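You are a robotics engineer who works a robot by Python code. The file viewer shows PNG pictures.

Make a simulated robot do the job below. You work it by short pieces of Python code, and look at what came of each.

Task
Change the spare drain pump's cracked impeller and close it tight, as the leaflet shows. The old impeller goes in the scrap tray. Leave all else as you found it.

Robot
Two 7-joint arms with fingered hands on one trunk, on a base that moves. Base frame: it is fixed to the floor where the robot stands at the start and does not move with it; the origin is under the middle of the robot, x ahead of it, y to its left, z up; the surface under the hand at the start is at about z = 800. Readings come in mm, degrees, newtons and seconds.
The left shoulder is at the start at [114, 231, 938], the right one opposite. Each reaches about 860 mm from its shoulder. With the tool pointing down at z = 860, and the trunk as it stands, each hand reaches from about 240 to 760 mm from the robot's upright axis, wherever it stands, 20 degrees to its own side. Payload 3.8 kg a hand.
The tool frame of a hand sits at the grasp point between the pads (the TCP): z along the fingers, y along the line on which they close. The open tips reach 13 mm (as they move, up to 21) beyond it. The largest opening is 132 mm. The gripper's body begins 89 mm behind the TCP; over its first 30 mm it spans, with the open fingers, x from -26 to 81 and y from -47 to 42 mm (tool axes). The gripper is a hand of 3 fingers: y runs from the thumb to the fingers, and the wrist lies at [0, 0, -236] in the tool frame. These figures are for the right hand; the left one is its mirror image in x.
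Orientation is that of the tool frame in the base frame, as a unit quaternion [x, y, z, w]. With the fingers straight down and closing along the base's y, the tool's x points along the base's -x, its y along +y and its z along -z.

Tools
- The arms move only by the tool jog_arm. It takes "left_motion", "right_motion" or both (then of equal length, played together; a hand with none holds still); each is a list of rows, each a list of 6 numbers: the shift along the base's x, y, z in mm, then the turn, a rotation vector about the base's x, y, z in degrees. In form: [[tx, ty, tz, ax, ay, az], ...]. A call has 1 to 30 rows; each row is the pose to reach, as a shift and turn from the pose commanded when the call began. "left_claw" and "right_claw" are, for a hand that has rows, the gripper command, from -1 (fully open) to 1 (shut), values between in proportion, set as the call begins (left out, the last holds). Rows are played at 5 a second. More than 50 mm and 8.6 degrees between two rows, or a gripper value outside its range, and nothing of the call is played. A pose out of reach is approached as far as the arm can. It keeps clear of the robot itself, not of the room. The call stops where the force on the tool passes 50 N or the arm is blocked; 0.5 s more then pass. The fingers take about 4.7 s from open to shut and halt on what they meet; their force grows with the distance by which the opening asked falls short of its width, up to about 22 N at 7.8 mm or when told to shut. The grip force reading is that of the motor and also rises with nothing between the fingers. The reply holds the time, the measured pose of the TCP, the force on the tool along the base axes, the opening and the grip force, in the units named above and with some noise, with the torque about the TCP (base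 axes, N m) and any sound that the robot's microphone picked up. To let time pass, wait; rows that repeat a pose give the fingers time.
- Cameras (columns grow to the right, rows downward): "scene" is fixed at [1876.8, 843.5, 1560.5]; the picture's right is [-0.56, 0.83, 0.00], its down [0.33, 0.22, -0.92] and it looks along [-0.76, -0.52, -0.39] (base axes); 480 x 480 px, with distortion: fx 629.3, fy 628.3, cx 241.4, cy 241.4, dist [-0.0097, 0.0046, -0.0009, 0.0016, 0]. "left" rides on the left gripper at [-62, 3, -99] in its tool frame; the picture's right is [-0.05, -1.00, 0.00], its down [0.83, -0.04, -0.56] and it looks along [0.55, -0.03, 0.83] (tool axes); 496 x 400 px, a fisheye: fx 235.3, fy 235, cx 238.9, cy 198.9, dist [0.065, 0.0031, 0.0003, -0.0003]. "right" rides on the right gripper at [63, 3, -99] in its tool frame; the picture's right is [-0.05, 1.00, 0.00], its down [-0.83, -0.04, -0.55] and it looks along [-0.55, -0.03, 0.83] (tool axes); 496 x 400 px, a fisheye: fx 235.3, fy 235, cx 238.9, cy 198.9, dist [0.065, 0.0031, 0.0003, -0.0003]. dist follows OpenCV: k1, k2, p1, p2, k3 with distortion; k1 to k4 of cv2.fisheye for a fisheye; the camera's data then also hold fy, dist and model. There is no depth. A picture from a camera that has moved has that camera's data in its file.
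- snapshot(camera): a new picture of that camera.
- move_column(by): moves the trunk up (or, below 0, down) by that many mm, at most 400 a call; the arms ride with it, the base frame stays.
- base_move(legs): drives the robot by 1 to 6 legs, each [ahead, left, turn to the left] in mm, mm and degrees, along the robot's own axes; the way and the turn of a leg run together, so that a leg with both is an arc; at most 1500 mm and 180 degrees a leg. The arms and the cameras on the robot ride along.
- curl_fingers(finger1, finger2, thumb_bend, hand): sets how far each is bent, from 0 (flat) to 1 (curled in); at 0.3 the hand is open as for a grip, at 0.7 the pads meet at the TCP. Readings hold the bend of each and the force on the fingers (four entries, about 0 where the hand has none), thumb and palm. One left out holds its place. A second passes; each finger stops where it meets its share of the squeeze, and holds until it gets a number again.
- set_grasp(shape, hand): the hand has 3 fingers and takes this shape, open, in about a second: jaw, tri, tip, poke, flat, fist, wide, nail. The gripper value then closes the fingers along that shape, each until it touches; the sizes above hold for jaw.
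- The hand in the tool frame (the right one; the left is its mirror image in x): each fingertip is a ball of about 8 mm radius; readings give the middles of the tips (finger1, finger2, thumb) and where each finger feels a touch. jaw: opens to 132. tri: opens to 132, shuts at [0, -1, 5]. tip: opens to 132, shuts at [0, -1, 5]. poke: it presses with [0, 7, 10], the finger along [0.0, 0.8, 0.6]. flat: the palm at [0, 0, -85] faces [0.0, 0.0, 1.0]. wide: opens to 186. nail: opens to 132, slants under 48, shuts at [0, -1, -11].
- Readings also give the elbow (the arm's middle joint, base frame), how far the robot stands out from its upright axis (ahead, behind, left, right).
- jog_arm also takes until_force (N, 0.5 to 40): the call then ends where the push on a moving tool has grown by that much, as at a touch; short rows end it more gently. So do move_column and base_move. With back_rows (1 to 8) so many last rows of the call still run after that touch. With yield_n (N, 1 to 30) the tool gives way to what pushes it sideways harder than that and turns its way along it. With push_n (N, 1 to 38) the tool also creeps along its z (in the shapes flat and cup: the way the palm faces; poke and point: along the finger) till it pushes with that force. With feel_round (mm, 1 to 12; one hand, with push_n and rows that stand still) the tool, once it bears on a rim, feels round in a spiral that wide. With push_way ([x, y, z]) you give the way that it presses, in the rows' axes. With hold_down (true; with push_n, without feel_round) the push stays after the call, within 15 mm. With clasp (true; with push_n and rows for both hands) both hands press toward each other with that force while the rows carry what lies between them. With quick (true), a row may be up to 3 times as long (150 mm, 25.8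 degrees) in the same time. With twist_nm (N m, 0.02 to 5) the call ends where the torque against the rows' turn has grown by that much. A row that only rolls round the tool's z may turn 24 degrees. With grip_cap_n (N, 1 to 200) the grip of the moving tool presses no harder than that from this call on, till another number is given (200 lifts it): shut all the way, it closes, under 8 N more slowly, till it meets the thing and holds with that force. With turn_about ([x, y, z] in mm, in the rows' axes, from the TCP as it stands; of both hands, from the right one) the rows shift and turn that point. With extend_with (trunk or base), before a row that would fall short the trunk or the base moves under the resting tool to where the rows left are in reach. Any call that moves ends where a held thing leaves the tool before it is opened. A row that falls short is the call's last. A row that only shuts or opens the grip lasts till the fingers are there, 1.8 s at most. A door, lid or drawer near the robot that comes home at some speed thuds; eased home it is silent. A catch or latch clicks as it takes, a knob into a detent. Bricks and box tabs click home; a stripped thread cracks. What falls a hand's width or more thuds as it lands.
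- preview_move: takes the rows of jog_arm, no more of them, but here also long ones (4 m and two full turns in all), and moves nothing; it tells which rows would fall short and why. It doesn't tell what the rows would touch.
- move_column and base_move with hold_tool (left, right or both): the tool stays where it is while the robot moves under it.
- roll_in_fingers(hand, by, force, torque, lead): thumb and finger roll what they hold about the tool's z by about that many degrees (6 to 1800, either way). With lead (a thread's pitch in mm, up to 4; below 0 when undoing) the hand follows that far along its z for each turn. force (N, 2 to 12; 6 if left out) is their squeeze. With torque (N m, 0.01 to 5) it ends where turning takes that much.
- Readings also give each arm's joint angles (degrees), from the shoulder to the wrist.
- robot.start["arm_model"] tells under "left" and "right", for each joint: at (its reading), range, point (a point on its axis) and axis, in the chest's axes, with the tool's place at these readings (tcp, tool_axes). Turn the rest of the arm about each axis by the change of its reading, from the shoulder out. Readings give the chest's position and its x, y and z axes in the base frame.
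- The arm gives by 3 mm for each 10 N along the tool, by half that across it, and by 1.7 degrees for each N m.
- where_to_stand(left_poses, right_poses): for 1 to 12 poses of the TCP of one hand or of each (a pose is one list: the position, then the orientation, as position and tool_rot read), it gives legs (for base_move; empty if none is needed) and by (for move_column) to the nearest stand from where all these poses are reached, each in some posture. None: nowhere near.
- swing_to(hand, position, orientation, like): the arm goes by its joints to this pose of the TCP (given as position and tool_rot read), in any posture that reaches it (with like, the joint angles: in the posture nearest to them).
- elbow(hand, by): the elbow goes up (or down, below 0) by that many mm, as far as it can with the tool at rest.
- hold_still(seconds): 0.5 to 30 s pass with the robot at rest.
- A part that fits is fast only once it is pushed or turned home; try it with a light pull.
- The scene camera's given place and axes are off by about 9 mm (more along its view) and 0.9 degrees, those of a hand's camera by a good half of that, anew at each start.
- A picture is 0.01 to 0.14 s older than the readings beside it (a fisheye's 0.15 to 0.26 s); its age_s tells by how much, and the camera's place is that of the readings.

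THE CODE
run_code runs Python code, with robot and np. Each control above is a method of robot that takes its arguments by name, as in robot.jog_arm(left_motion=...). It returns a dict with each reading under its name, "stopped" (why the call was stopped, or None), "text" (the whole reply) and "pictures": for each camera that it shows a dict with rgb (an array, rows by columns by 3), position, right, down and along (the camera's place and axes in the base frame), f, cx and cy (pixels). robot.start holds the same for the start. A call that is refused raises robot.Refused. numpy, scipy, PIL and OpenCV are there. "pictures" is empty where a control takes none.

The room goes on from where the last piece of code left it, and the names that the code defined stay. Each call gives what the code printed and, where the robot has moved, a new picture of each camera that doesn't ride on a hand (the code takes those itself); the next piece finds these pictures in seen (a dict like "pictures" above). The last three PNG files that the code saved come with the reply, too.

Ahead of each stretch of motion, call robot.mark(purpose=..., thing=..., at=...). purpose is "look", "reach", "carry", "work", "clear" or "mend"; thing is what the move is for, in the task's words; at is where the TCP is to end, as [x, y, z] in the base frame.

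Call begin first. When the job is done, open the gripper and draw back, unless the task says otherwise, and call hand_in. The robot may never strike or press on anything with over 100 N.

Request:
begin()

```text
The code runs in /workdir/runs/start0.
clock: 0.0
left_position: [524.6, 201.6, 1024.2]
left_tool_rot: [0.0, 1.0, 0.0, 0.0]
left_contact_force: [0.5, 0.5, -0.5]
left_wrist_torque: [-0.03, -0.01, 0.0]
left_opening: 132.1
left_finger_force: 0.1
left_shape: jaw
left_bend: [0.3, 0.3, 0.3]
left_finger forces: [0.0, 0.0, 0.1, 0.0, 0.0, 0.0]
left_fingertips: [[-11.7, 73.7, 4.8], [12.3, 74.2, 4.6], [-0.5, -75.0, 4.3]]
left_joint angles: [163.4, 67.4, -87.4, 77.0, -59.9, 115.2, -40.7]
left_elbow: [333.4, 384.3, 1121.9]
right_position: [540.1, -278.1, 1025.3]
right_tool_rot: [0.0, 1.0, 0.0, 0.001]
right_contact_force: [0.0, 0.8, 0.3]
right_wrist_torque: [0.02, 0.02, -0.02]
right_opening: 131.7
right_finger_force: 0.0
right_shape: jaw
right_bend: [0.3, 0.3, 0.3]
right_finger forces: [0.0, 0.1, 0.0, 0.0, 0.0, 0.0]
right_fingertips: [[11.1, 73.6, 4.4], [-11.7, 73.6, 4.5], [0.7, -74.6, 4.8]]
right_joint angles: [168.1, 72.9, -98.2, 71.7, -61.6, 115.2, 125.5]
right_elbow: [311.0, -409.6, 1123.9]
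trunk travel left (down, up): [-217.0, 265.0]
robot x, y, heading: [-1.6, 4.7, -0.2]
stands out: [612.0, 301.0, 454.0, 482.0]
chest position: [70.2, 0.3, 923.4]
chest axes: [[0.7966, 0.0, -0.6045], [0.0, 1.0, 0.0], [0.6045, 0.0, 0.7966]]
at 0 s; pictures: scene
```

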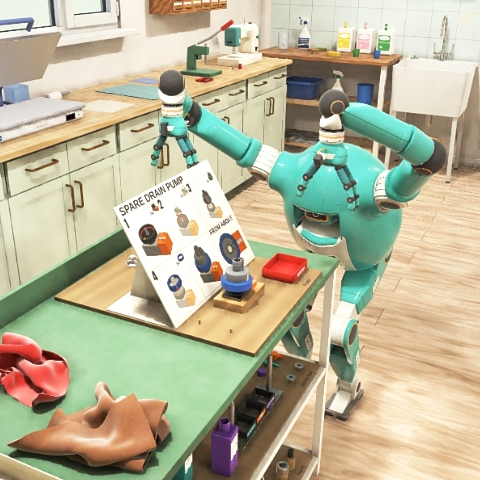

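```python
from PIL import Image
import cv2
def save(pic,name,scale=2,crop=None):
    im=Image.fromarray(pic['rgb'])
    if crop: im=im.crop(crop)
    im=im.resize((int(im.width*scale),int(im.height*scale)),Image.LANCZOS)
    im.save(name)
print(robot.start.keys())
S=robot.snapshot(camera='scene')['pictures']['scene']
L=robot.snapshot(camera='left')['pictures']['left']
R=robot.snapshot(camera='right')['pictures']['right']
print({k:v for k,v in L.items() if k!='rgb'})
print({k:v for k,v in S.items() if k!='rgb'})
save(S,'s.png',4,(90,140,330,380));save(L,'l.png');save(R,'r.png')
print(robot.start['arm_model'])
```

```text
dict_keys(['stopped', 'text', 'clock', 'left_position', 'left_tool_rot', 'left_contact_force', 'left_wrist_torque', 'left_opening', 'left_finger_force', 'left_shape', 'left_bend', 'left_finger forces', 'left_fingertips', 'left_joint angles', 'left_elbow', 'right_position', 'right_tool_rot', 'right_contact_force', 'right_wrist_torque', 'right_opening', 'right_finger_force', 'right_shape', 'right_bend', 'right_finger forces', 'right_fingertips', 'right_joint angles', 'right_elbow', 'trunk travel left (down, up)', 'robot x, y, heading', 'stands out', 'chest position', 'chest axes', 'pictures', 'arm_model'])
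{'position': array([ 586.6,  203.7, 1124.3]), 'right': array([ 5.190e-02, -9.986e-01, -5.000e-04]), 'down': array([-0.8321, -0.0435,  0.553 ]), 'along': array([-0.5522, -0.0284, -0.8332]), 'f': 235.3, 'cx': 238.9, 'cy': 198.9, 'fy': 235.0, 'dist': array([ 0.065 ,  0.0031,  0.0003, -0.0003]), 'model': 'fisheye', 'age_s': 0.241}
{'position': array([1876.8,  843.5, 1560.5]), 'right': array([-0.5614,  0.8275,  0.    ]), 'down': array([ 0.3253,  0.2207, -0.9195]), 'along': array([-0.7609, -0.5162, -0.3932]), 'f': 629.3, 'cx': 241.4, 'cy': 241.4, 'fy': 628.3, 'dist': array([-0.0097,  0.0046, -0.0009,  0.0016,  0.    ]), 'model': 'radial', 'age_s': 0.08}
{'left': {'at': [163.43, 67.38, -87.45, 76.95, -59.92, 115.16, -40.65], 'range': [[-66.0, 170.0], [-23.0, 147.0], [-147.0, 147.0], [2.0, 144.0], [-164.0, 164.0], [-115.0, 115.0], [-172.0, 172.0]], 'point': [[20.0, 173.9, 0.0], [25.8, 231.1, 38.2], [43.5, 284.5, 116.8], [89.9, 384.6, 315.9], [114.3, 340.8, 402.1], [157.4, 201.9, 542.9], [190.6, 201.9, 499.1]], 'axis': [[0.0, -0.9553, -0.2955], [-0.9585, -0.0843, 0.2725], [-0.1826, -0.5525, -0.8133], [0.9673, 0.0473, -0.2493], [-0.2129, 0.686, -0.6958], [0.6043, 0.652, 0.458], [-0.6044, 0.0006, 0.7966]], 'slides': [False, False, False, False, False, False, False], 'tcp': [300.2, 201.8, 354.6], 'tool_axes': [[-0.7966, -0.0007, -0.6044], [-0.0002, 1.0, -0.0009], [0.6044, -0.0006, -0.7966]]}, 'right': {'at': [168.08, 72.88, -98.21, 71.69, -61.56, 115.16, 125.46], 'range': [[-66.0, 170.0], [-23.0, 147.0], [-147.0, 147.0], [2.0, 144.0], [-164.0, 164.0], [-115.0, 115.0], [-172.0, 172.0]], 'point': [[20.0, -173.9, 0.0], [24.2, -231.0, 38.6], [35.5, -291.5, 113.1], [70.9, -410.4, 304.0], [102.6, -385.0, 395.1], [169.3, -278.6, 553.8], [202.6, -278.7, 510.0]], 'axis': [[0.0, -0.9553, 0.2955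], [0.9784, -0.061, -0.1973], [0.1164, -0.6261, 0.771], [-0.9441, 0.1714, 0.2817], [0.3294, 0.5254, 0.7845], [-0.4616, 0.8144, -0.3516], [0.6054, -0.0005, -0.7959]], 'slides': [False, False, False, False, False, False, False], 'tcp': [312.4, -278.8, 365.7], 'tool_axes': [[-0.7959, -0.0001, -0.6054], [0.0002, 1.0, -0.0005], [0.6054, -0.0005, -0.7959]]}}
at 0 s; pictures: s.png, l.png, r.png
```

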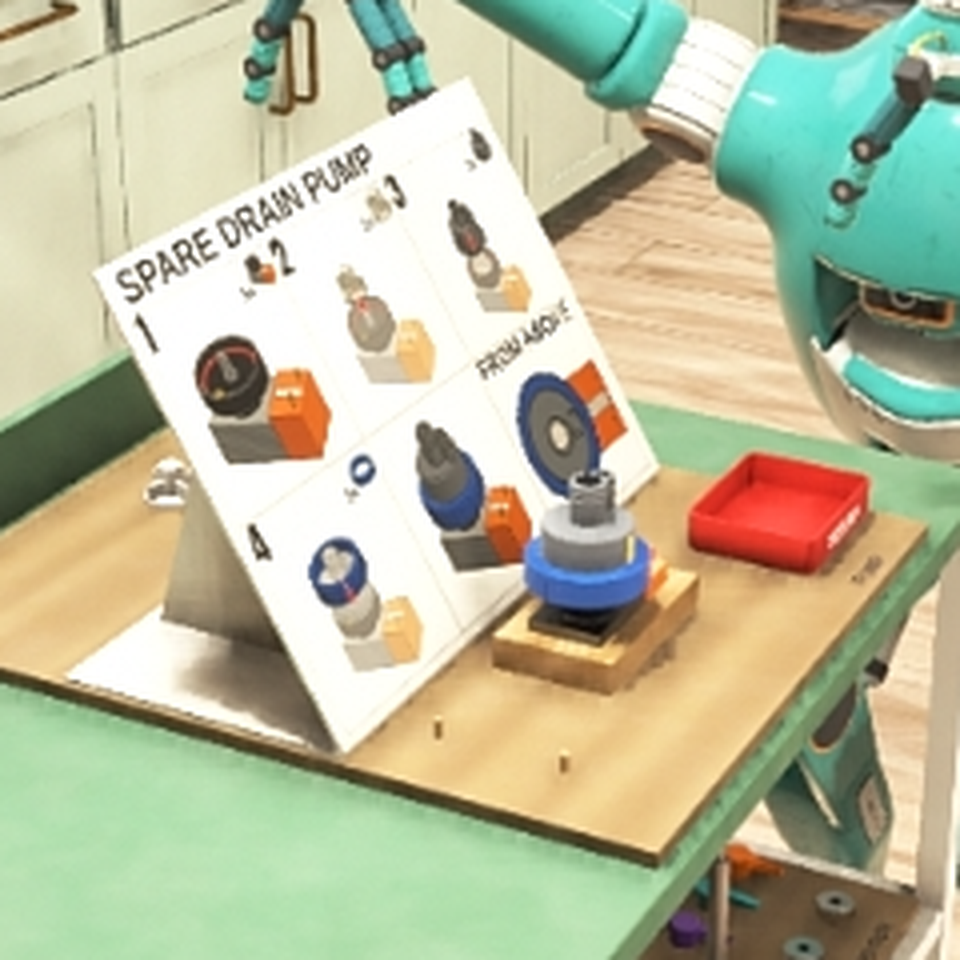

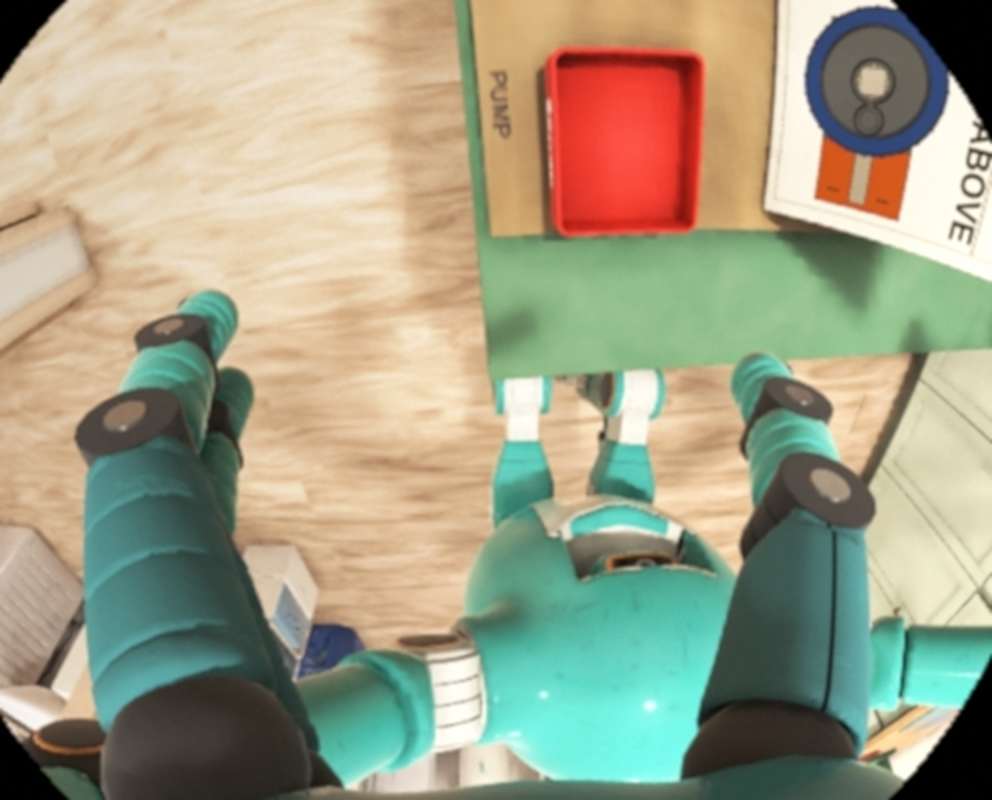

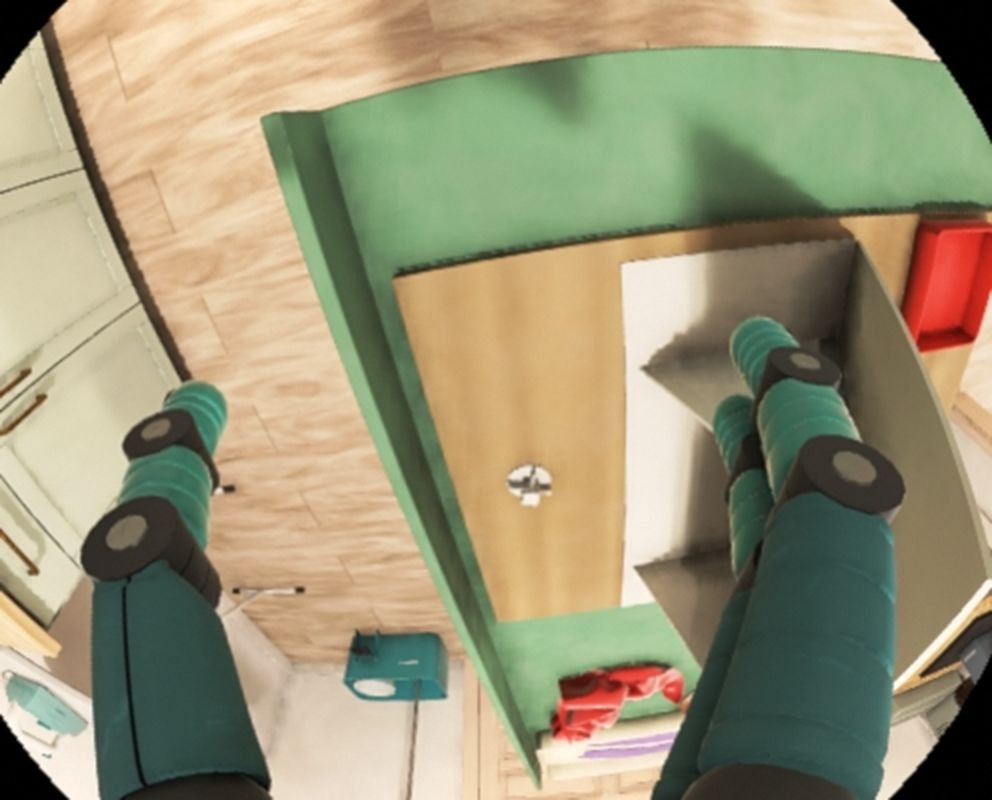

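```python
from scipy.spatial.transform import Rotation as Rot
def ray(p,u,v):
    K=np.array([[p['f'],0,p['cx']],[0,p.get('fy',p['f']),p['cy']],[0,0,1]])
    pt=np.array([[[u,v]]],float)
    if p['model']=='fisheye': n=cv2.fisheye.undistortPoints(pt,K,np.array(p['dist'],float))[0,0]
    else: n=cv2.undistortPoints(pt,K,np.array(p['dist'],float))[0,0]
    d=n[0]*p['right']+n[1]*p['down']+p['along']
    return np.array(p['position'],float),d/np.linalg.norm(d)
def onz(p,u,v,z):
    o,d=ray(p,u,v); return o+d*(z-o[2])/d[2]
def proj(p,X):
    X=np.atleast_2d(np.array(X,float))-p['position']
    c=np.stack([X@p['right'],X@p['down'],X@p['along']],1)
    K=np.array([[p['f'],0,p['cx']],[0,p.get('fy',p['f']),p['cy']],[0,0,1]])
    if p['model']=='fisheye':
        r=np.hypot(c[:,0],c[:,1]);th=np.arctan2(r,c[:,2]);k=p['dist']
        td=th*(1+k[0]*th**2+k[1]*th**4+k[2]*th**6+k[3]*th**8)
        return np.stack([K[0,0]*td*c[:,0]/r+K[0,2],K[1,1]*td*c[:,1]/r+K[1,2]],1)
    return cv2.projectPoints(c,np.zeros(3),np.zeros(3),K,np.array(p['dist'],float))[0][:,0]
def tri(*obs):
    A=np.zeros((3,3));b=np.zeros(3);rs=[]
    for p,u,v in obs:
        o,d=ray(p,u,v);M=np.eye(3)-np.outer(d,d);A+=M;b+=M@o;rs.append((o,M))
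    X=np.linalg.solve(A,b)
    return X.round(1),[round(float(np.linalg.norm(M@(X-o))),1) for o,M in rs]
def snap(cam,n=6):
    ps=[robot.snapshot(camera=cam)['pictures'][cam] for i in range(n)]
    p=dict(ps[-1]);p['rgb']=np.mean([q['rgb'] for q in ps],0).round().astype(np.uint8);return p
np.set_printoptions(suppress=True,precision=2)
S0=snap('scene',12);L0=snap('left');R0=snap('right')
sc=lambda u,v:(90+(u+.5)/4-.5,140+(v+.5)/4-.5)
h=lambda u,v:((u+.5)/2-.5,(v+.5)/2-.5)
print('board corner near PUMP',tri((S0,*sc(927,524)),(L0,*h(491,236))))
print('leaflet corner',tri((S0,*sc(660,470)),(L0,*h(766,209))))
print('impeller',tri((S0,*sc(168,487)),(R0,*h(529,484))))
print('table corner',tri((S0,339,259),(L0,*h(491,379))))
for z in (800,810):
  print(z,'imp',onz(R0,*h(529,484),z),'pins',onz(S0,*sc(438,737),z),onz(S0,*sc(564,771),z),'block',onz(S0,*sc(493,669),z),onz(S0,*sc(613,692),z),onz(S0,*sc(697,610),z))
  print('tray',[onz(L0,*h(*q),z+25) for q in [(546,50),(704,52),(698,232),(555,235)]])
  print('leaflet',onz(S0,*sc(344,753),z))
save(S0,'s.png',8,(110,150,230,270));save(S0,'s2.png',8,(150,215,270,335));save(R0,'r.png',10,(235,212,295,272))
print(robot.snapshot(camera='scene')['text'])
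```

```text
board corner near PUMP (array([519.9, 186. , 839. ]), [7.3, 7.3])
leaflet corner (array([556.5,   2.1, 837.7]), [10.7, 10.7])
impeller (array([ 767.4, -254.3,  841.2]), [10.8, 10.8])
table corner (array([412.7, 181.8, 831.4]), [4.4, 4.4])
800 imp [ 798.16 -242.46  800.  ] pins [870.09  40.29 800.  ] [859.58 123.45 800.  ] block [785.97  18.23 800.  ] [768.01  95.59 800.  ] [649.    80.75 800.  ]
tray [array([628.89, 167.32, 825.  ]), array([643.45,  71.83, 825.  ]), array([529.27,  53.84, 825.  ]), array([516.41, 150.95, 825.  ])]
leaflet [915.26   6.19 800.  ]
810 imp [ 788.35 -243.46  810.  ] pins [883.32  50.86 810.  ] [872.96 132.92 810.  ] block [800.31  29.08 810.  ] [782.59 105.42 810.  ] [665.15  90.78 810.  ]
tray [array([627.48, 168.53, 835.  ]), array([641.55,  76.23, 835.  ]), array([531.18,  58.85, 835.  ]), array([518.75, 152.71, 835.  ])]
leaflet [927.9  17.2 810. ]
taken
at 0 s; pictures: s.png, s2.png, r.png
```

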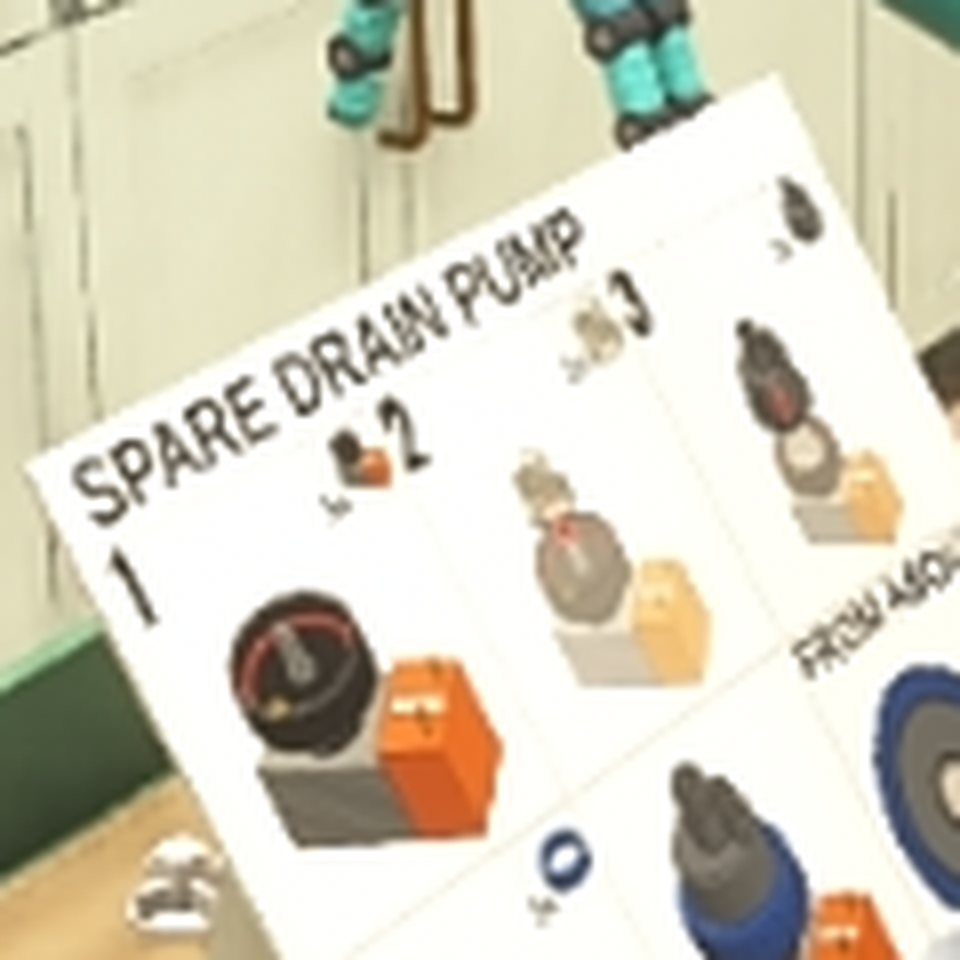

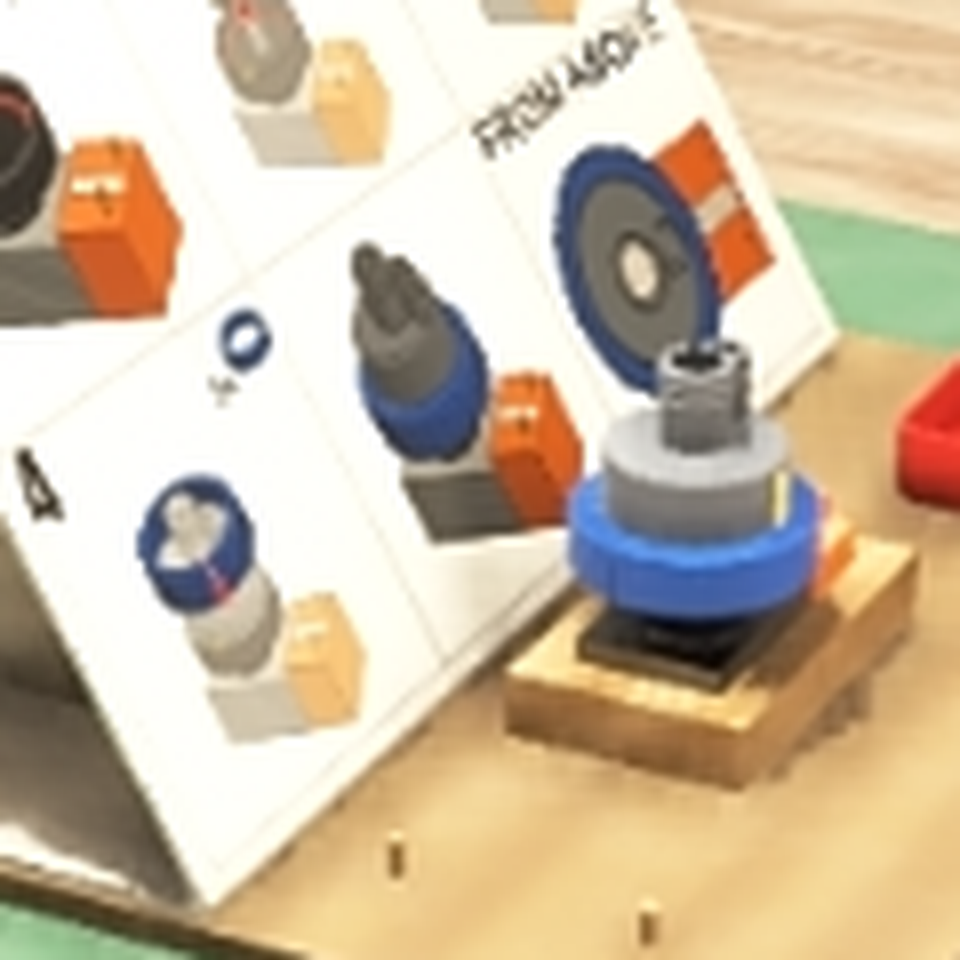

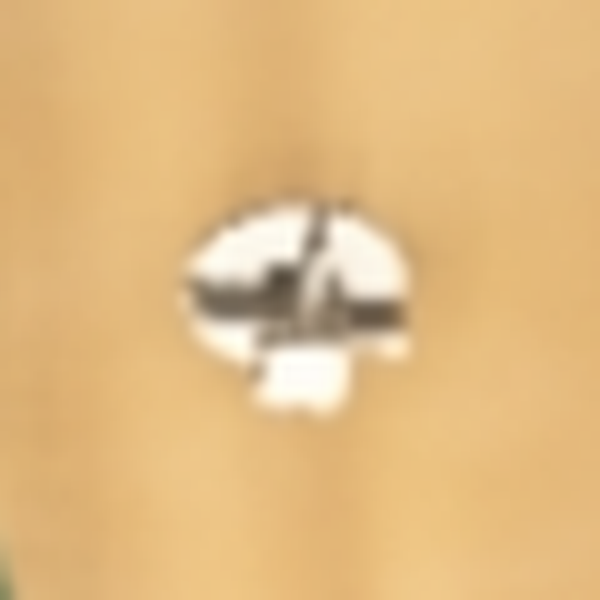

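```python
from PIL import ImageDraw
st=robot.start
def tips(r,hand):
    Rm=Rot.from_quat(r[hand+'_tool_rot']).as_matrix()
    return np.array(r[hand+'_position'])+np.array(r[hand+'_fingertips'])@Rm.T
def over(pic,name,pts,scale=2,crop=None,rad=2,col='red'):
    im=Image.fromarray(pic['rgb']);crop=crop or (0,0,im.width,im.height)
    im=im.crop(crop);im=im.resize((int(im.width*scale),int(im.height*scale)),Image.LANCZOS)
    d=ImageDraw.Draw(im)
    if len(pts):
      for u,v in proj(pic,pts):
        u=(u+.5-crop[0])*scale-.5;v=(v+.5-crop[1])*scale-.5
        d.ellipse([u-rad,v-rad,u+rad,v+rad],fill=col)
    im.save(name)
P=np.vstack([tips(st,'left'),tips(st,'right'),np.array(st['left_position'])+[0,0,236],np.array(st['right_position'])+[0,0,236],L0['position'],R0['position']])
over(S0,'a.png',P,7,(130,55,230,185));over(S0,'b.png',P,7,(280,85,380,215));save(S0,'c.png',3.5,(220,150,460,440))
print(proj(S0,P))
```

```text
[[357.92 215.05]
 [362.23 212.15]
 [306.12 202.05]
 [202.3  180.1 ]
 [197.34 182.16]
 [160.04 172.54]
 [338.53 111.53]
 [176.25  92.13]
 [324.13 173.67]
 [192.4  137.21]]
at 0 s; pictures: a.png, b.png, c.png
```

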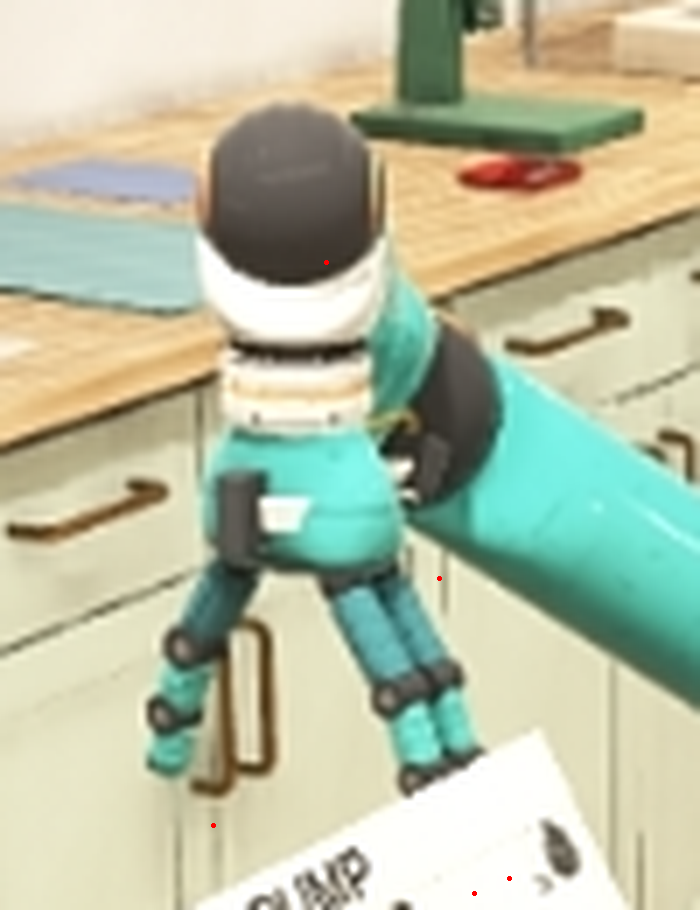

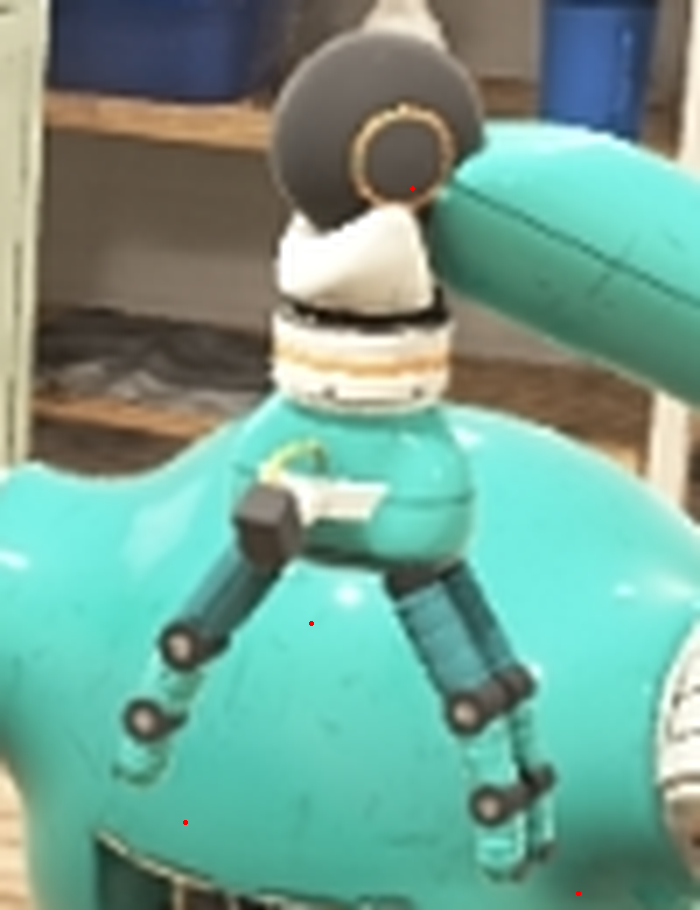

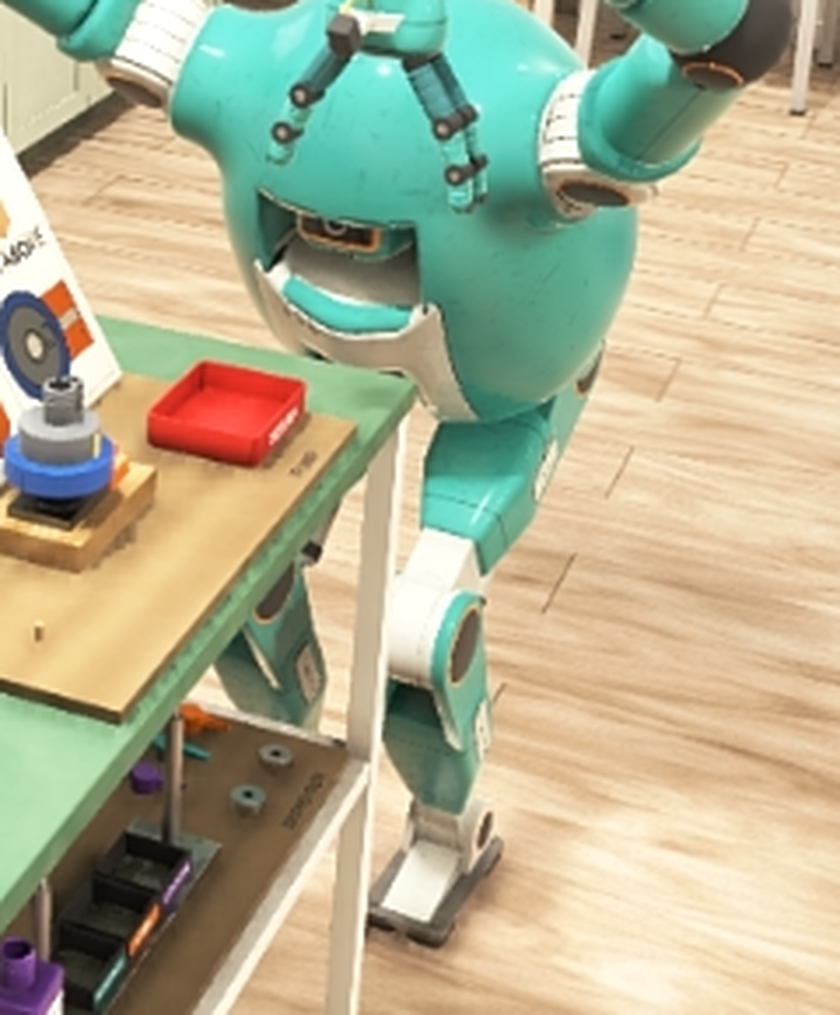

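```python
from scipy.optimize import least_squares
f7=lambda u,v,c:(c[0]+(u+.5)/7-.5,c[1]+(v+.5)/7-.5)
ob=np.array([f7(497,858,(280,85)),f7(532,840,(280,85)),f7(138,762,(280,85)),f7(168,757,(130,55))]);PP=P[[0,1,2,5]]
def adj(p,x):
    q=dict(p);Rm=Rot.from_rotvec(x[:3],degrees=True)
    for k in('right','down','along'):q[k]=Rm.apply(p[k])
    q['position']=p['position']+x[3:6];return q
xs=least_squares(lambda x:np.r_[(proj(adj(S0,x),PP)-ob).ravel()/.5,x[:3]/.9,x[3:]/9],np.zeros(6)).x
print(xs);S1=adj(S0,xs)
print('board corner near PUMP',tri((S1,*sc(927,524)),(L0,*h(491,236))))
print('leaflet corner',tri((S1,*sc(660,470)),(L0,*h(766,209))))
print('impeller',tri((S1,*sc(168,487)),(R0,*h(529,484))))
print('table corner',tri((S1,339,259),(L0,*h(491,379))))
print('tray corner',tri((S1,*sc(869,478)),(L0,*h(555,235))),tri((S1,*sc(753,452)),(L0,*h(698,232)),(R0,*h(922,222))))
for z in (810,820):
  print(z,'pins',onz(S1,*sc(438,737),z),onz(S1,*sc(564,771),z),'block',onz(S1,*sc(493,669),z),onz(S1,*sc(613,692),z),onz(S1,*sc(697,610),z))
  print('leaflet',onz(S1,*sc(344,753),z),'board',onz(S1,*sc(660,853),z))
for z in (870,880,890):print('ring',onz(S1,*sc(588,560),z))
for z in (920,930,940):print('spout',onz(S1,*sc(590,480),z))
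for z in (1040,1060,1080,1100):print('top',onz(S1,*sc(94,272),z),onz(S1,*sc(468,77),z))
def Q(yaw): return (Rot.from_euler('z',yaw,degrees=True)*Rot.from_quat([0,1,0,0])).as_quat().tolist()
print(robot.where_to_stand(left_poses=[[780,105,880]+Q(90),[780,105,1000]+Q(90)],right_poses=[[780,-240,840]+Q(0)]))
print(robot.where_to_stand(left_poses=[[780,105,880]+Q(90),[780,105,1000]+Q(90)],right_poses=[[780,-240,840]+Q(0),[780,105,900]+Q(0),[780,-100,1140]+Q(0)]))
```

```text
[ 1.01 -0.22 -0.29 -1.08  2.94 -1.62]
board corner near PUMP (array([508.6, 193.3, 811.9]), [2.3, 2.3])
leaflet corner (array([551.8,   8.3, 820.6]), [4.4, 4.4])
impeller (array([ 772.5, -242.2,  823. ]), [3.5, 3.5])
table corner (array([386.2, 185.9, 795.9]), [3.4, 3.4])
tray corner (array([519.3, 154.8, 839.6]), [1.4, 1.4]) (array([528.7,  64.6, 837.4]), [6.6, 5.2, 2.6])
810 pins [906.25  91.56 810.  ] [894.74 170.37 810.  ] block [826.18  71.45 810.  ] [807.51 144.72 810.  ] [693.96 131.68 810.  ]
leaflet [950.05  58.97 810.  ] board [931.73 257.34 810.  ]
820 pins [919.2  101.64 820.  ] [907.84 179.39 820.  ] block [840.19  81.8  820.  ] [821.78 154.09 820.  ] [709.74 141.22 820.  ]
leaflet [962.41  69.49 820.  ] board [944.34 265.21 820.  ]
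ring [773.26 103.03 870.  ]
ring [789.26 113.83 880.  ]
ring [805.27 124.62 890.  ]
spout [768.11 100.39 920.  ]
spout [785.44 112.07 930.  ]
spout [802.78 123.75 940.  ]
top [ 912.02 -148.48 1040.  ] [ 469.55 -210.65 1040.  ]
top [ 949.17 -110.13 1060.  ] [ 523.75 -169.9  1060.  ]
top [ 986.31  -71.78 1080.  ] [ 577.95 -129.16 1080.  ]
top [1023.46  -33.43 1100.  ] [ 632.15  -88.41 1100.  ]
{'stopped': None, 'text': 'legs: None\nby: None', 'legs': None, 'by': None, 'pictures': {}}
{'stopped': None, 'text': 'legs: None\nby: None', 'legs': None, 'by': None, 'pictures': {}}
at 0 s; pictures: scene
```

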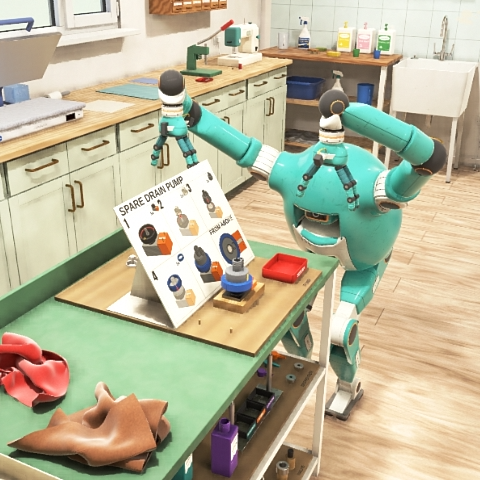

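```python
def wts(**k):
    r=robot.where_to_stand(**k);return r['legs'],r['by']
print(wts(left_poses=[[785,111,870]+Q(90)]))
print(wts(left_poses=[[785,111,870]+Q(90),[785,111,980]+Q(90)]))
print(wts(right_poses=[[772,-242,830]+Q(0)]))
print(wts(right_poses=[[772,-242,830]+Q(0),[772,-242,900]+Q(0)]))
print(wts(left_poses=[[785,111,870]+Q(90),[785,111,980]+Q(90)],right_poses=[[772,-242,830]+Q(0)]))
print(wts(left_poses=[[785,111,870]+Q(90)],right_poses=[[772,-242,830]+Q(0)]))
print(wts(right_poses=[[785,111,870]+Q(0),[785,111,950]+Q(0)]))
print(wts(right_poses=[[785,111,870]+Q(0),[772,-242,830]+Q(0)]))
print(robot.preview_move(left_motion=[[100,-45,0,0,0,45],[180,-90,-20,0,0,90],[260,-90,-44,0,0,90],[260,-90,-150,0,0,90]])['text'])
print(robot.preview_move(right_motion=[[100,20,-80,0,0,0],[232,36,-120,0,0,0],[232,36,-195,0,0,0]])['text'])
print([onz(R0,*h(*q),800) for q in [(325,110),(640,47),(940,60)]],onz(L0,*h(491,379),800),onz(L0,*h(985,350),800))
```

```text
([[75.0, 0.0, 0.0], [0.0, 0.0, -60.0]], 0.0)
([[75.0, 0.0, 0.0], [0.0, 0.0, -60.0]], 100.0)
([[75.0, -75.0, 0.0], [0.0, 0.0, 30.0]], 0.0)
([[75.0, -75.0, 0.0], [0.0, 0.0, 30.0]], 100.0)
([[675.0, 525.0, 0.0], [0.0, 0.0, -30.0]], 200.0)
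([[675.0, 525.0, 0.0], [0.0, 0.0, -30.0]], 100.0)
([[75.0, 75.0, 0.0], [0.0, 0.0, 60.0]], 100.0)
([[75.0, 0.0, 0.0], [0.0, 0.0, 60.0]], 100.0)
left hand would fall short: row 2, 3, 4 (row 2: joint 6 at its end (1 is at the shoulder); short by 71.0 mm and 34.0 degrees; no clear posture reaches the last pose from here; it does with the base 200.0 mm ahead and 0.0 to the left; with extend_with the robot looks for a place from which the rows are in reach)
left fingertips at the last pose, as now bent (base frame): [[710.0, 124.0, 870.0], [710.0, 100.0, 870.0], [859.0, 112.0, 871.0]]
right hand would fall short: row 2, 3 (row 2: the arm is stretched; short by 80.0 mm and 0.0 degrees; no clear posture reaches the last pose from here; it does with the base 100.0 mm ahead and 0.0 to the left; it does with the tool turned by [0.0, -30.0, 0.0] degrees about the base axes; with extend_with the robot looks for a place from which the rows are in reach)
right fingertips at the last pose, as now bent (base frame): [[761.0, -169.0, 826.0], [785.0, -169.0, 826.0], [773.0, -318.0, 827.0]]
[array([ 466.55, -373.22,  800.  ]), array([ 435.48, -169.87,  800.  ]), array([399.8 ,  88.96, 800.  ])] [390.87 183.4  800.  ] [ 465.22 -364.65  800.  ]
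at 0 s; pictures: scene
```

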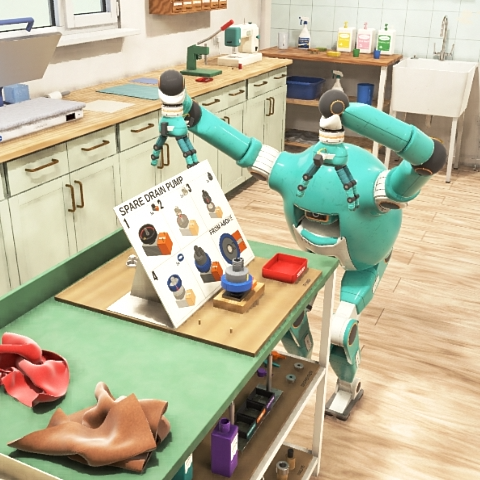

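```python
def ony(p,u,v,y):
    o,d=ray(p,u,v); return o+d*(y-o[1])/d[1]
c35=lambda u,v:(220+u/3.5,150+v/3.5)
print('toe',onz(S1,*c35(440,945),0),onz(S1,*c35(370,925),0))
print('knee',ony(S1,*c35(420,640),100),ony(S1,*c35(420,640),70))
print('chest',tri((S1,*c35(335,228)),(L0,*h(645,563))), tri((S1,*c35(415,228)),(L0,*h(578,580))))
print('chest front',[ony(L0,*h(620,497),0)])
for by in (0,):
  print(wts(right_poses=[[772,-242,830]+Q(0),[760,-250,1000]+Q(0)]))
  print(wts(left_poses=[[785,111,850]+Q(90),[785,111,1000]+Q(90),[580,110,860]+Q(90),[880,200,830]+Q(90)],right_poses=[[785,111,850]+Q(-90),[785,111,1000]+Q(-90)]))
AM=robot.start['arm_model']
def fk(hand,q):
    m=AM[hand];Rm=np.eye(3);t=np.zeros(3);pts=[]
    for i in range(7):
        p=np.array(m['point'][i]);a=np.array(m['axis'][i]);a=a/np.linalg.norm(a)
        pts.append(Rm@p+t)
        Ri=Rot.from_rotvec(a*np.radians(q[i]-m['at'][i])).as_matrix()
        t=t+Rm@(p-Ri@p);Rm=Rm@Ri
    return Rm@np.array(m['tcp'])+t,Rm@np.array(m['tool_axes']).T,np.array(pts)
C=np.array(st['chest axes']).T;c0=np.array(st['chest position'])
for hd in('left','right'):
    p,Rm,pts=fk(hd,st[hd+'_joint angles']);print(C@p+c0,(C@Rm).round(2),pts@C.T+c0)
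```

```text
toe [ 88.83 139.48   0.  ] [102.13  63.01   0.  ]
knee [122.47 100.   385.09] [ 52.01  70.   337.91]
chest (array([172.7,  -0.9, 818.7]), [2.7, 2.7]) (array([161. ,  74.7, 831.5]), [1.4, 1.4])
chest front [array([168.98,  -0.  , 709.27])]
([[75.0, -75.0, 0.0], [0.0, 0.0, 30.0]], 100.0)
([[525.0, 525.0, 0.0], [0.0, 0.0, -60.0]], 100.0)
[ 523.41  202.13 1024.31] [[-1.  0. -0.]
 [ 0.  1. -0.]
 [ 0. -0. -1.]] [[  86.13  174.2   911.31]
 [ 113.85  231.4   938.23]
 [ 175.47  284.83  990.1 ]
 [ 332.79  385.01 1120.59]
 [ 404.3   341.16 1174.51]
 [ 523.65  202.18 1260.63]
 [ 523.58  202.19 1205.67]]
[ 540.01 -278.76 1026.04] [[-1.  0.  0.]
 [ 0.  1. -0.]
 [-0. -0. -1.]] [[  86.13 -173.6   911.31]
 [ 112.81 -230.7   939.53]
 [ 166.81 -291.22  992.04]
 [ 310.34 -410.19 1122.73]
 [ 390.64 -384.8  1176.18]
 [ 539.66 -278.42 1262.38]
 [ 539.73 -278.55 1207.36]]
at 0 s; pictures: scene
```

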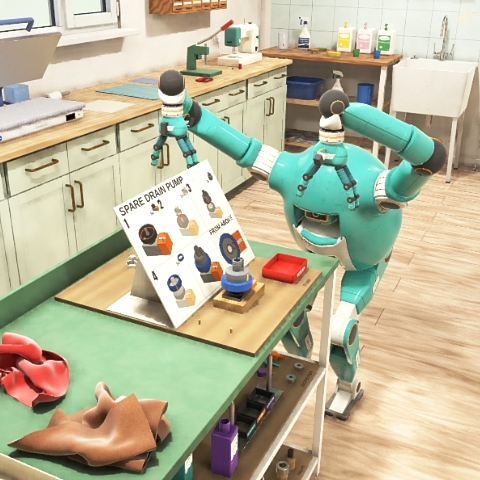

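```python
def show(r,hands=('left','right')):
    global last
    last=r
    print('t',r['clock'],'stopped:',r['stopped'])
    for hd in hands:
        Rm=Rot.from_quat(r[hd+'_tool_rot'])*Rot.from_quat([0,1,0,0]).inv()
        print(hd,r[hd+'_position'],'ypr',Rm.as_euler('ZYX',degrees=True).round(1),'F',r[hd+'_contact_force'],'T',r[hd+'_wrist_torque'],'open',r[hd+'_opening'],'gf',r[hd+'_finger_force'],r[hd+'_finger forces'],'q',r[hd+'_joint angles'])
    for l in r['text'].split('\n'):
        if not l.startswith(('left_','right_','clock','stands','at ')) or 'touch' in l or 'mean' in l: print('  ',l)
robot.mark(purpose='reach',thing='new impeller',at=[772,-242,835])
r=robot.move_column(by=150);show(r)
```

```text
t 3.0 stopped: None
left [523.9, 201.2, 1174.8] ypr [ 0.   0.  -0.1] F [0.6, 0.1, -0.6] T [0.03, -0.04, -0.01] open 132.1 gf 0.1 [0.0, 0.0, 0.1, 0.0, 0.1, 0.0] q [152.0, 62.2, -86.8, 68.2, -61.4, 115.1, -46.5]
right [539.6, -277.9, 1174.9] ypr [0.1 0.  0. ] F [1.4, -0.9, 0.0] T [-0.01, 0.03, -0.01] open 131.7 gf 0.0 [0.0, 0.0, 0.0, 0.1, 0.1, 0.0] q [154.7, 66.8, -95.8, 61.8, -62.8, 115.3, 119.6]
   trunk travel left (down, up): [-367.0, 115.0]
   robot x, y, heading: [-1.6, 4.7, -0.2]
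   chest position: [42.2, -0.2, 1065.4]
   chest axes: [[0.8859, 0.0, -0.464], [0.0, 1.0, 0.0], [0.464, 0.0, 0.8859]]
at 3 s; pictures: scene
```

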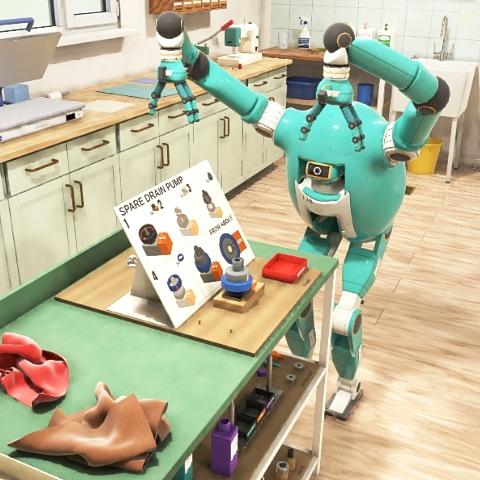

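```python
L1=snap('left');R1=snap('right');S1b=snap('scene');r1=r
r=robot.base_move(legs=[[160,0,0]]);show(r)
L2=snap('left');R2=snap('right');save(L2,'l.png');save(R2,'r.png')
```

```text
t 8.7 stopped: stopped in leg 1: the robot was blocked (the scanner: something stands in the base's way); the commanded pose is now the measured one
left [648.3, 203.8, 1175.8] ypr [ 0.  -0.1 -0.1] F [-0.3, 0.3, 0.1] T [-0.01, 0.0, -0.01] open 132.1 gf 0.0 [0.1, 0.0, 0.0, 0.0, 0.0, 0.1] q [152.0, 62.2, -86.8, 68.0, -61.4, 115.1, -46.7]
right [665.0, -277.9, 1174.3] ypr [0.1 0.  0. ] F [0.1, 0.0, 0.2] T [-0.03, 0.0, 0.01] open 131.7 gf 0.0 [0.1, 0.1, 0.0, 0.0, 0.0, 0.0] q [154.7, 66.8, -95.8, 61.7, -62.8, 115.3, 119.6]
   trunk travel left (down, up): [-366.0, 115.0]
   robot x, y, heading: [122.5, -1.5, 0.1]
   chest position: [166.7, -1.1, 1065.0]
   chest axes: [[0.8858, 0.0, -0.464], [0.0, 1.0, 0.0], [0.464, 0.0, 0.8858]]
   stops so far: 1
   stopped in leg 1: the robot was blocked (the scanner: something stands in the base's way); the commanded pose is now the measured one
at 9 s; pictures: scene, l.png, r.png
```

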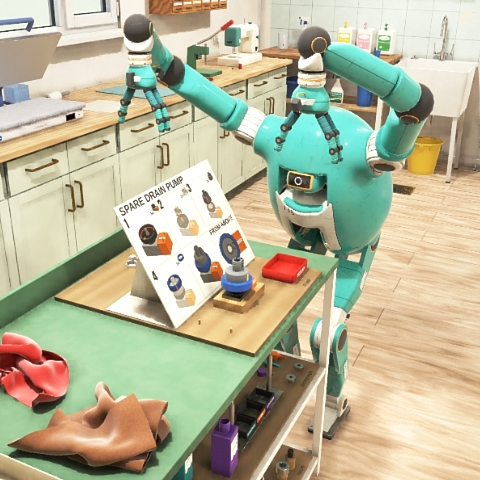

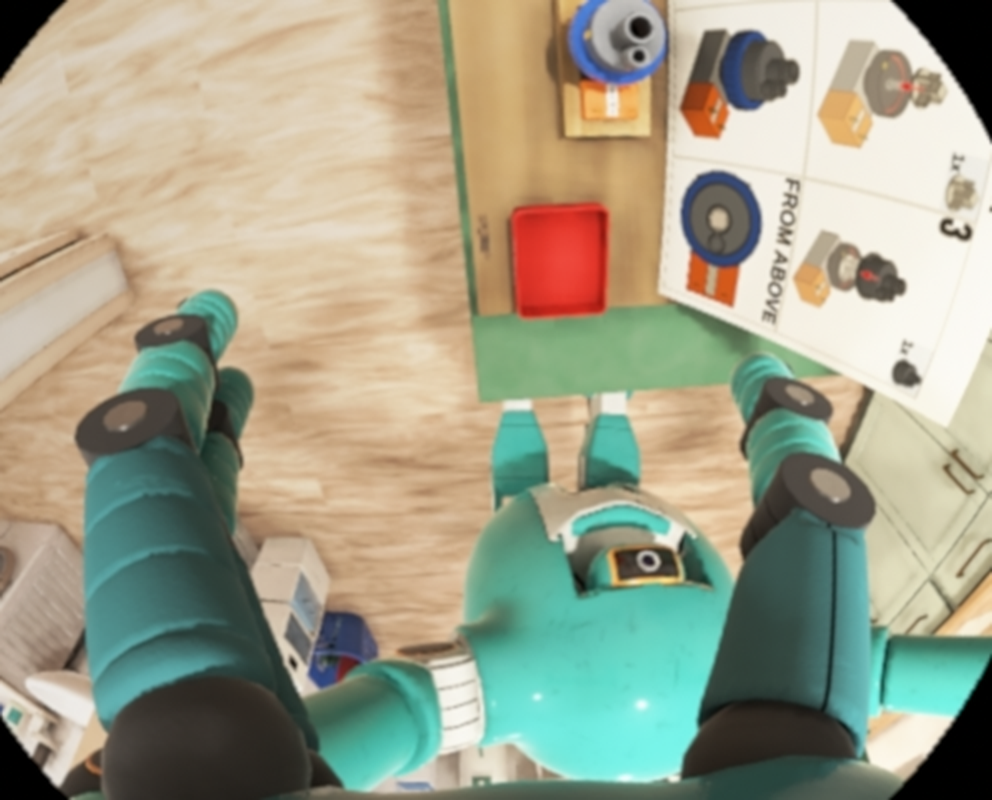

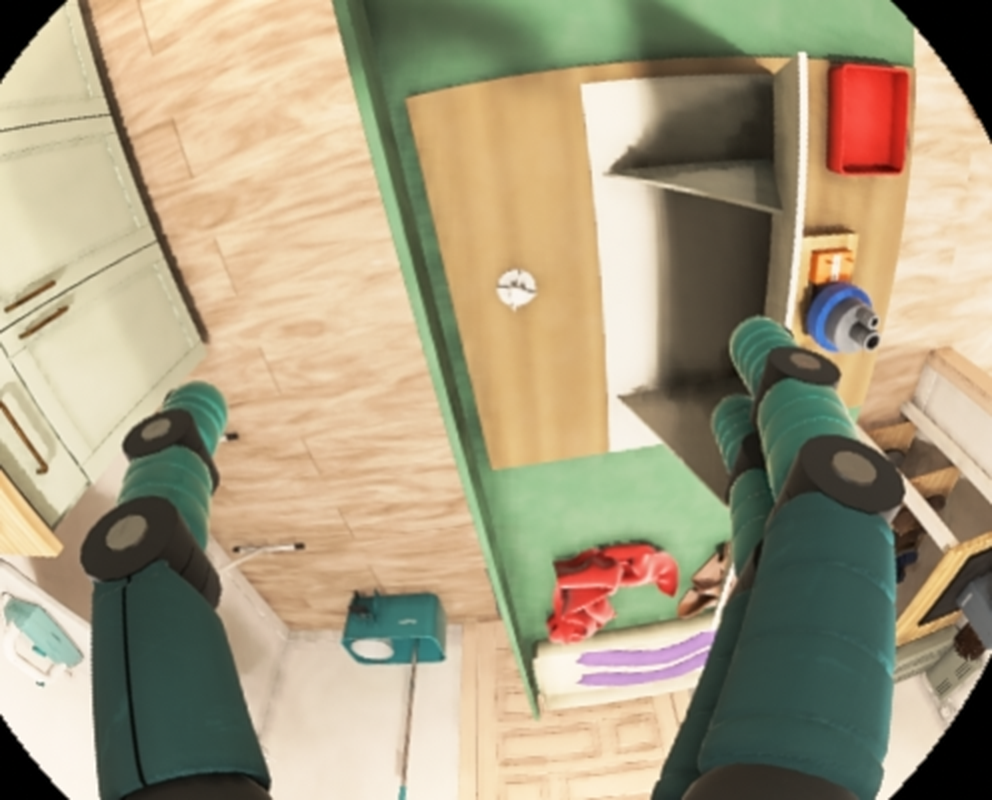

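```python
print('imp',tri((R2,*h(516,287)),(R0,*h(529,482))))
print('spout',tri((R2,*h(872,341)),(L2,*h(641,27)),(S1,*sc(590,480))))
print('leaf bottom',tri((L2,*h(659,293)),(L0,*h(766,209)),(S1,*sc(660,470))))
print('leaf top',tri((L2,*h(948,425)),(R2,*h(803,53)),(S1,*sc(468,77))))
def rect(p,o,ex,ey,w,hh,s):
    uu,vv=np.meshgrid(np.arange(int(w*s))/s,np.arange(int(hh*s))/s)
    X=np.array(o)+uu.reshape(-1,1)*np.array(ex)+vv.reshape(-1,1)*np.array(ey)
    m=proj(p,X).reshape(uu.shape+(2,)).astype(np.float32)
    return cv2.remap(p['rgb'],m[...,0],m[...,1],cv2.INTER_CUBIC)
ex=-np.array([.99,.139,0]);ey=np.array([548,4,815])-np.array([565,-132,1078]);ey=ey/np.linalg.norm(ey);LO=np.array([565,-132,1078])-ex*415
Image.fromarray(rect(L2,LO,ex,ey,425,305,2.6)).save('a.png')
Image.fromarray(rect(S1,LO,ex,ey,425,305,2.6)).save('b.png')
print(robot.preview_move(right_motion=[[50,20,-150,0,0,0],[100,36,-250,0,0,0],[107,36,-340,0,0,0]])['text'])
```

```text
imp (array([ 770.4, -245. ,  825.8]), [0.1, 0.1])
spout (array([782.1, 105.3, 930.4]), [2.0, 4.9, 4.9])
leaf bottom (array([551.1,   6.5, 820.1]), [2.3, 3.4, 5.5])
leaf top (array([ 571.4, -138.6, 1079. ]), [5.2, 2.3, 4.2])
every row is in reach
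right fingertips at the last pose, as now bent (base frame): [[759.0, -169.0, 831.0], [783.0, -169.0, 831.0], [772.0, -318.0, 832.0]]
at 9 s; pictures: scene, a.png, b.png
```

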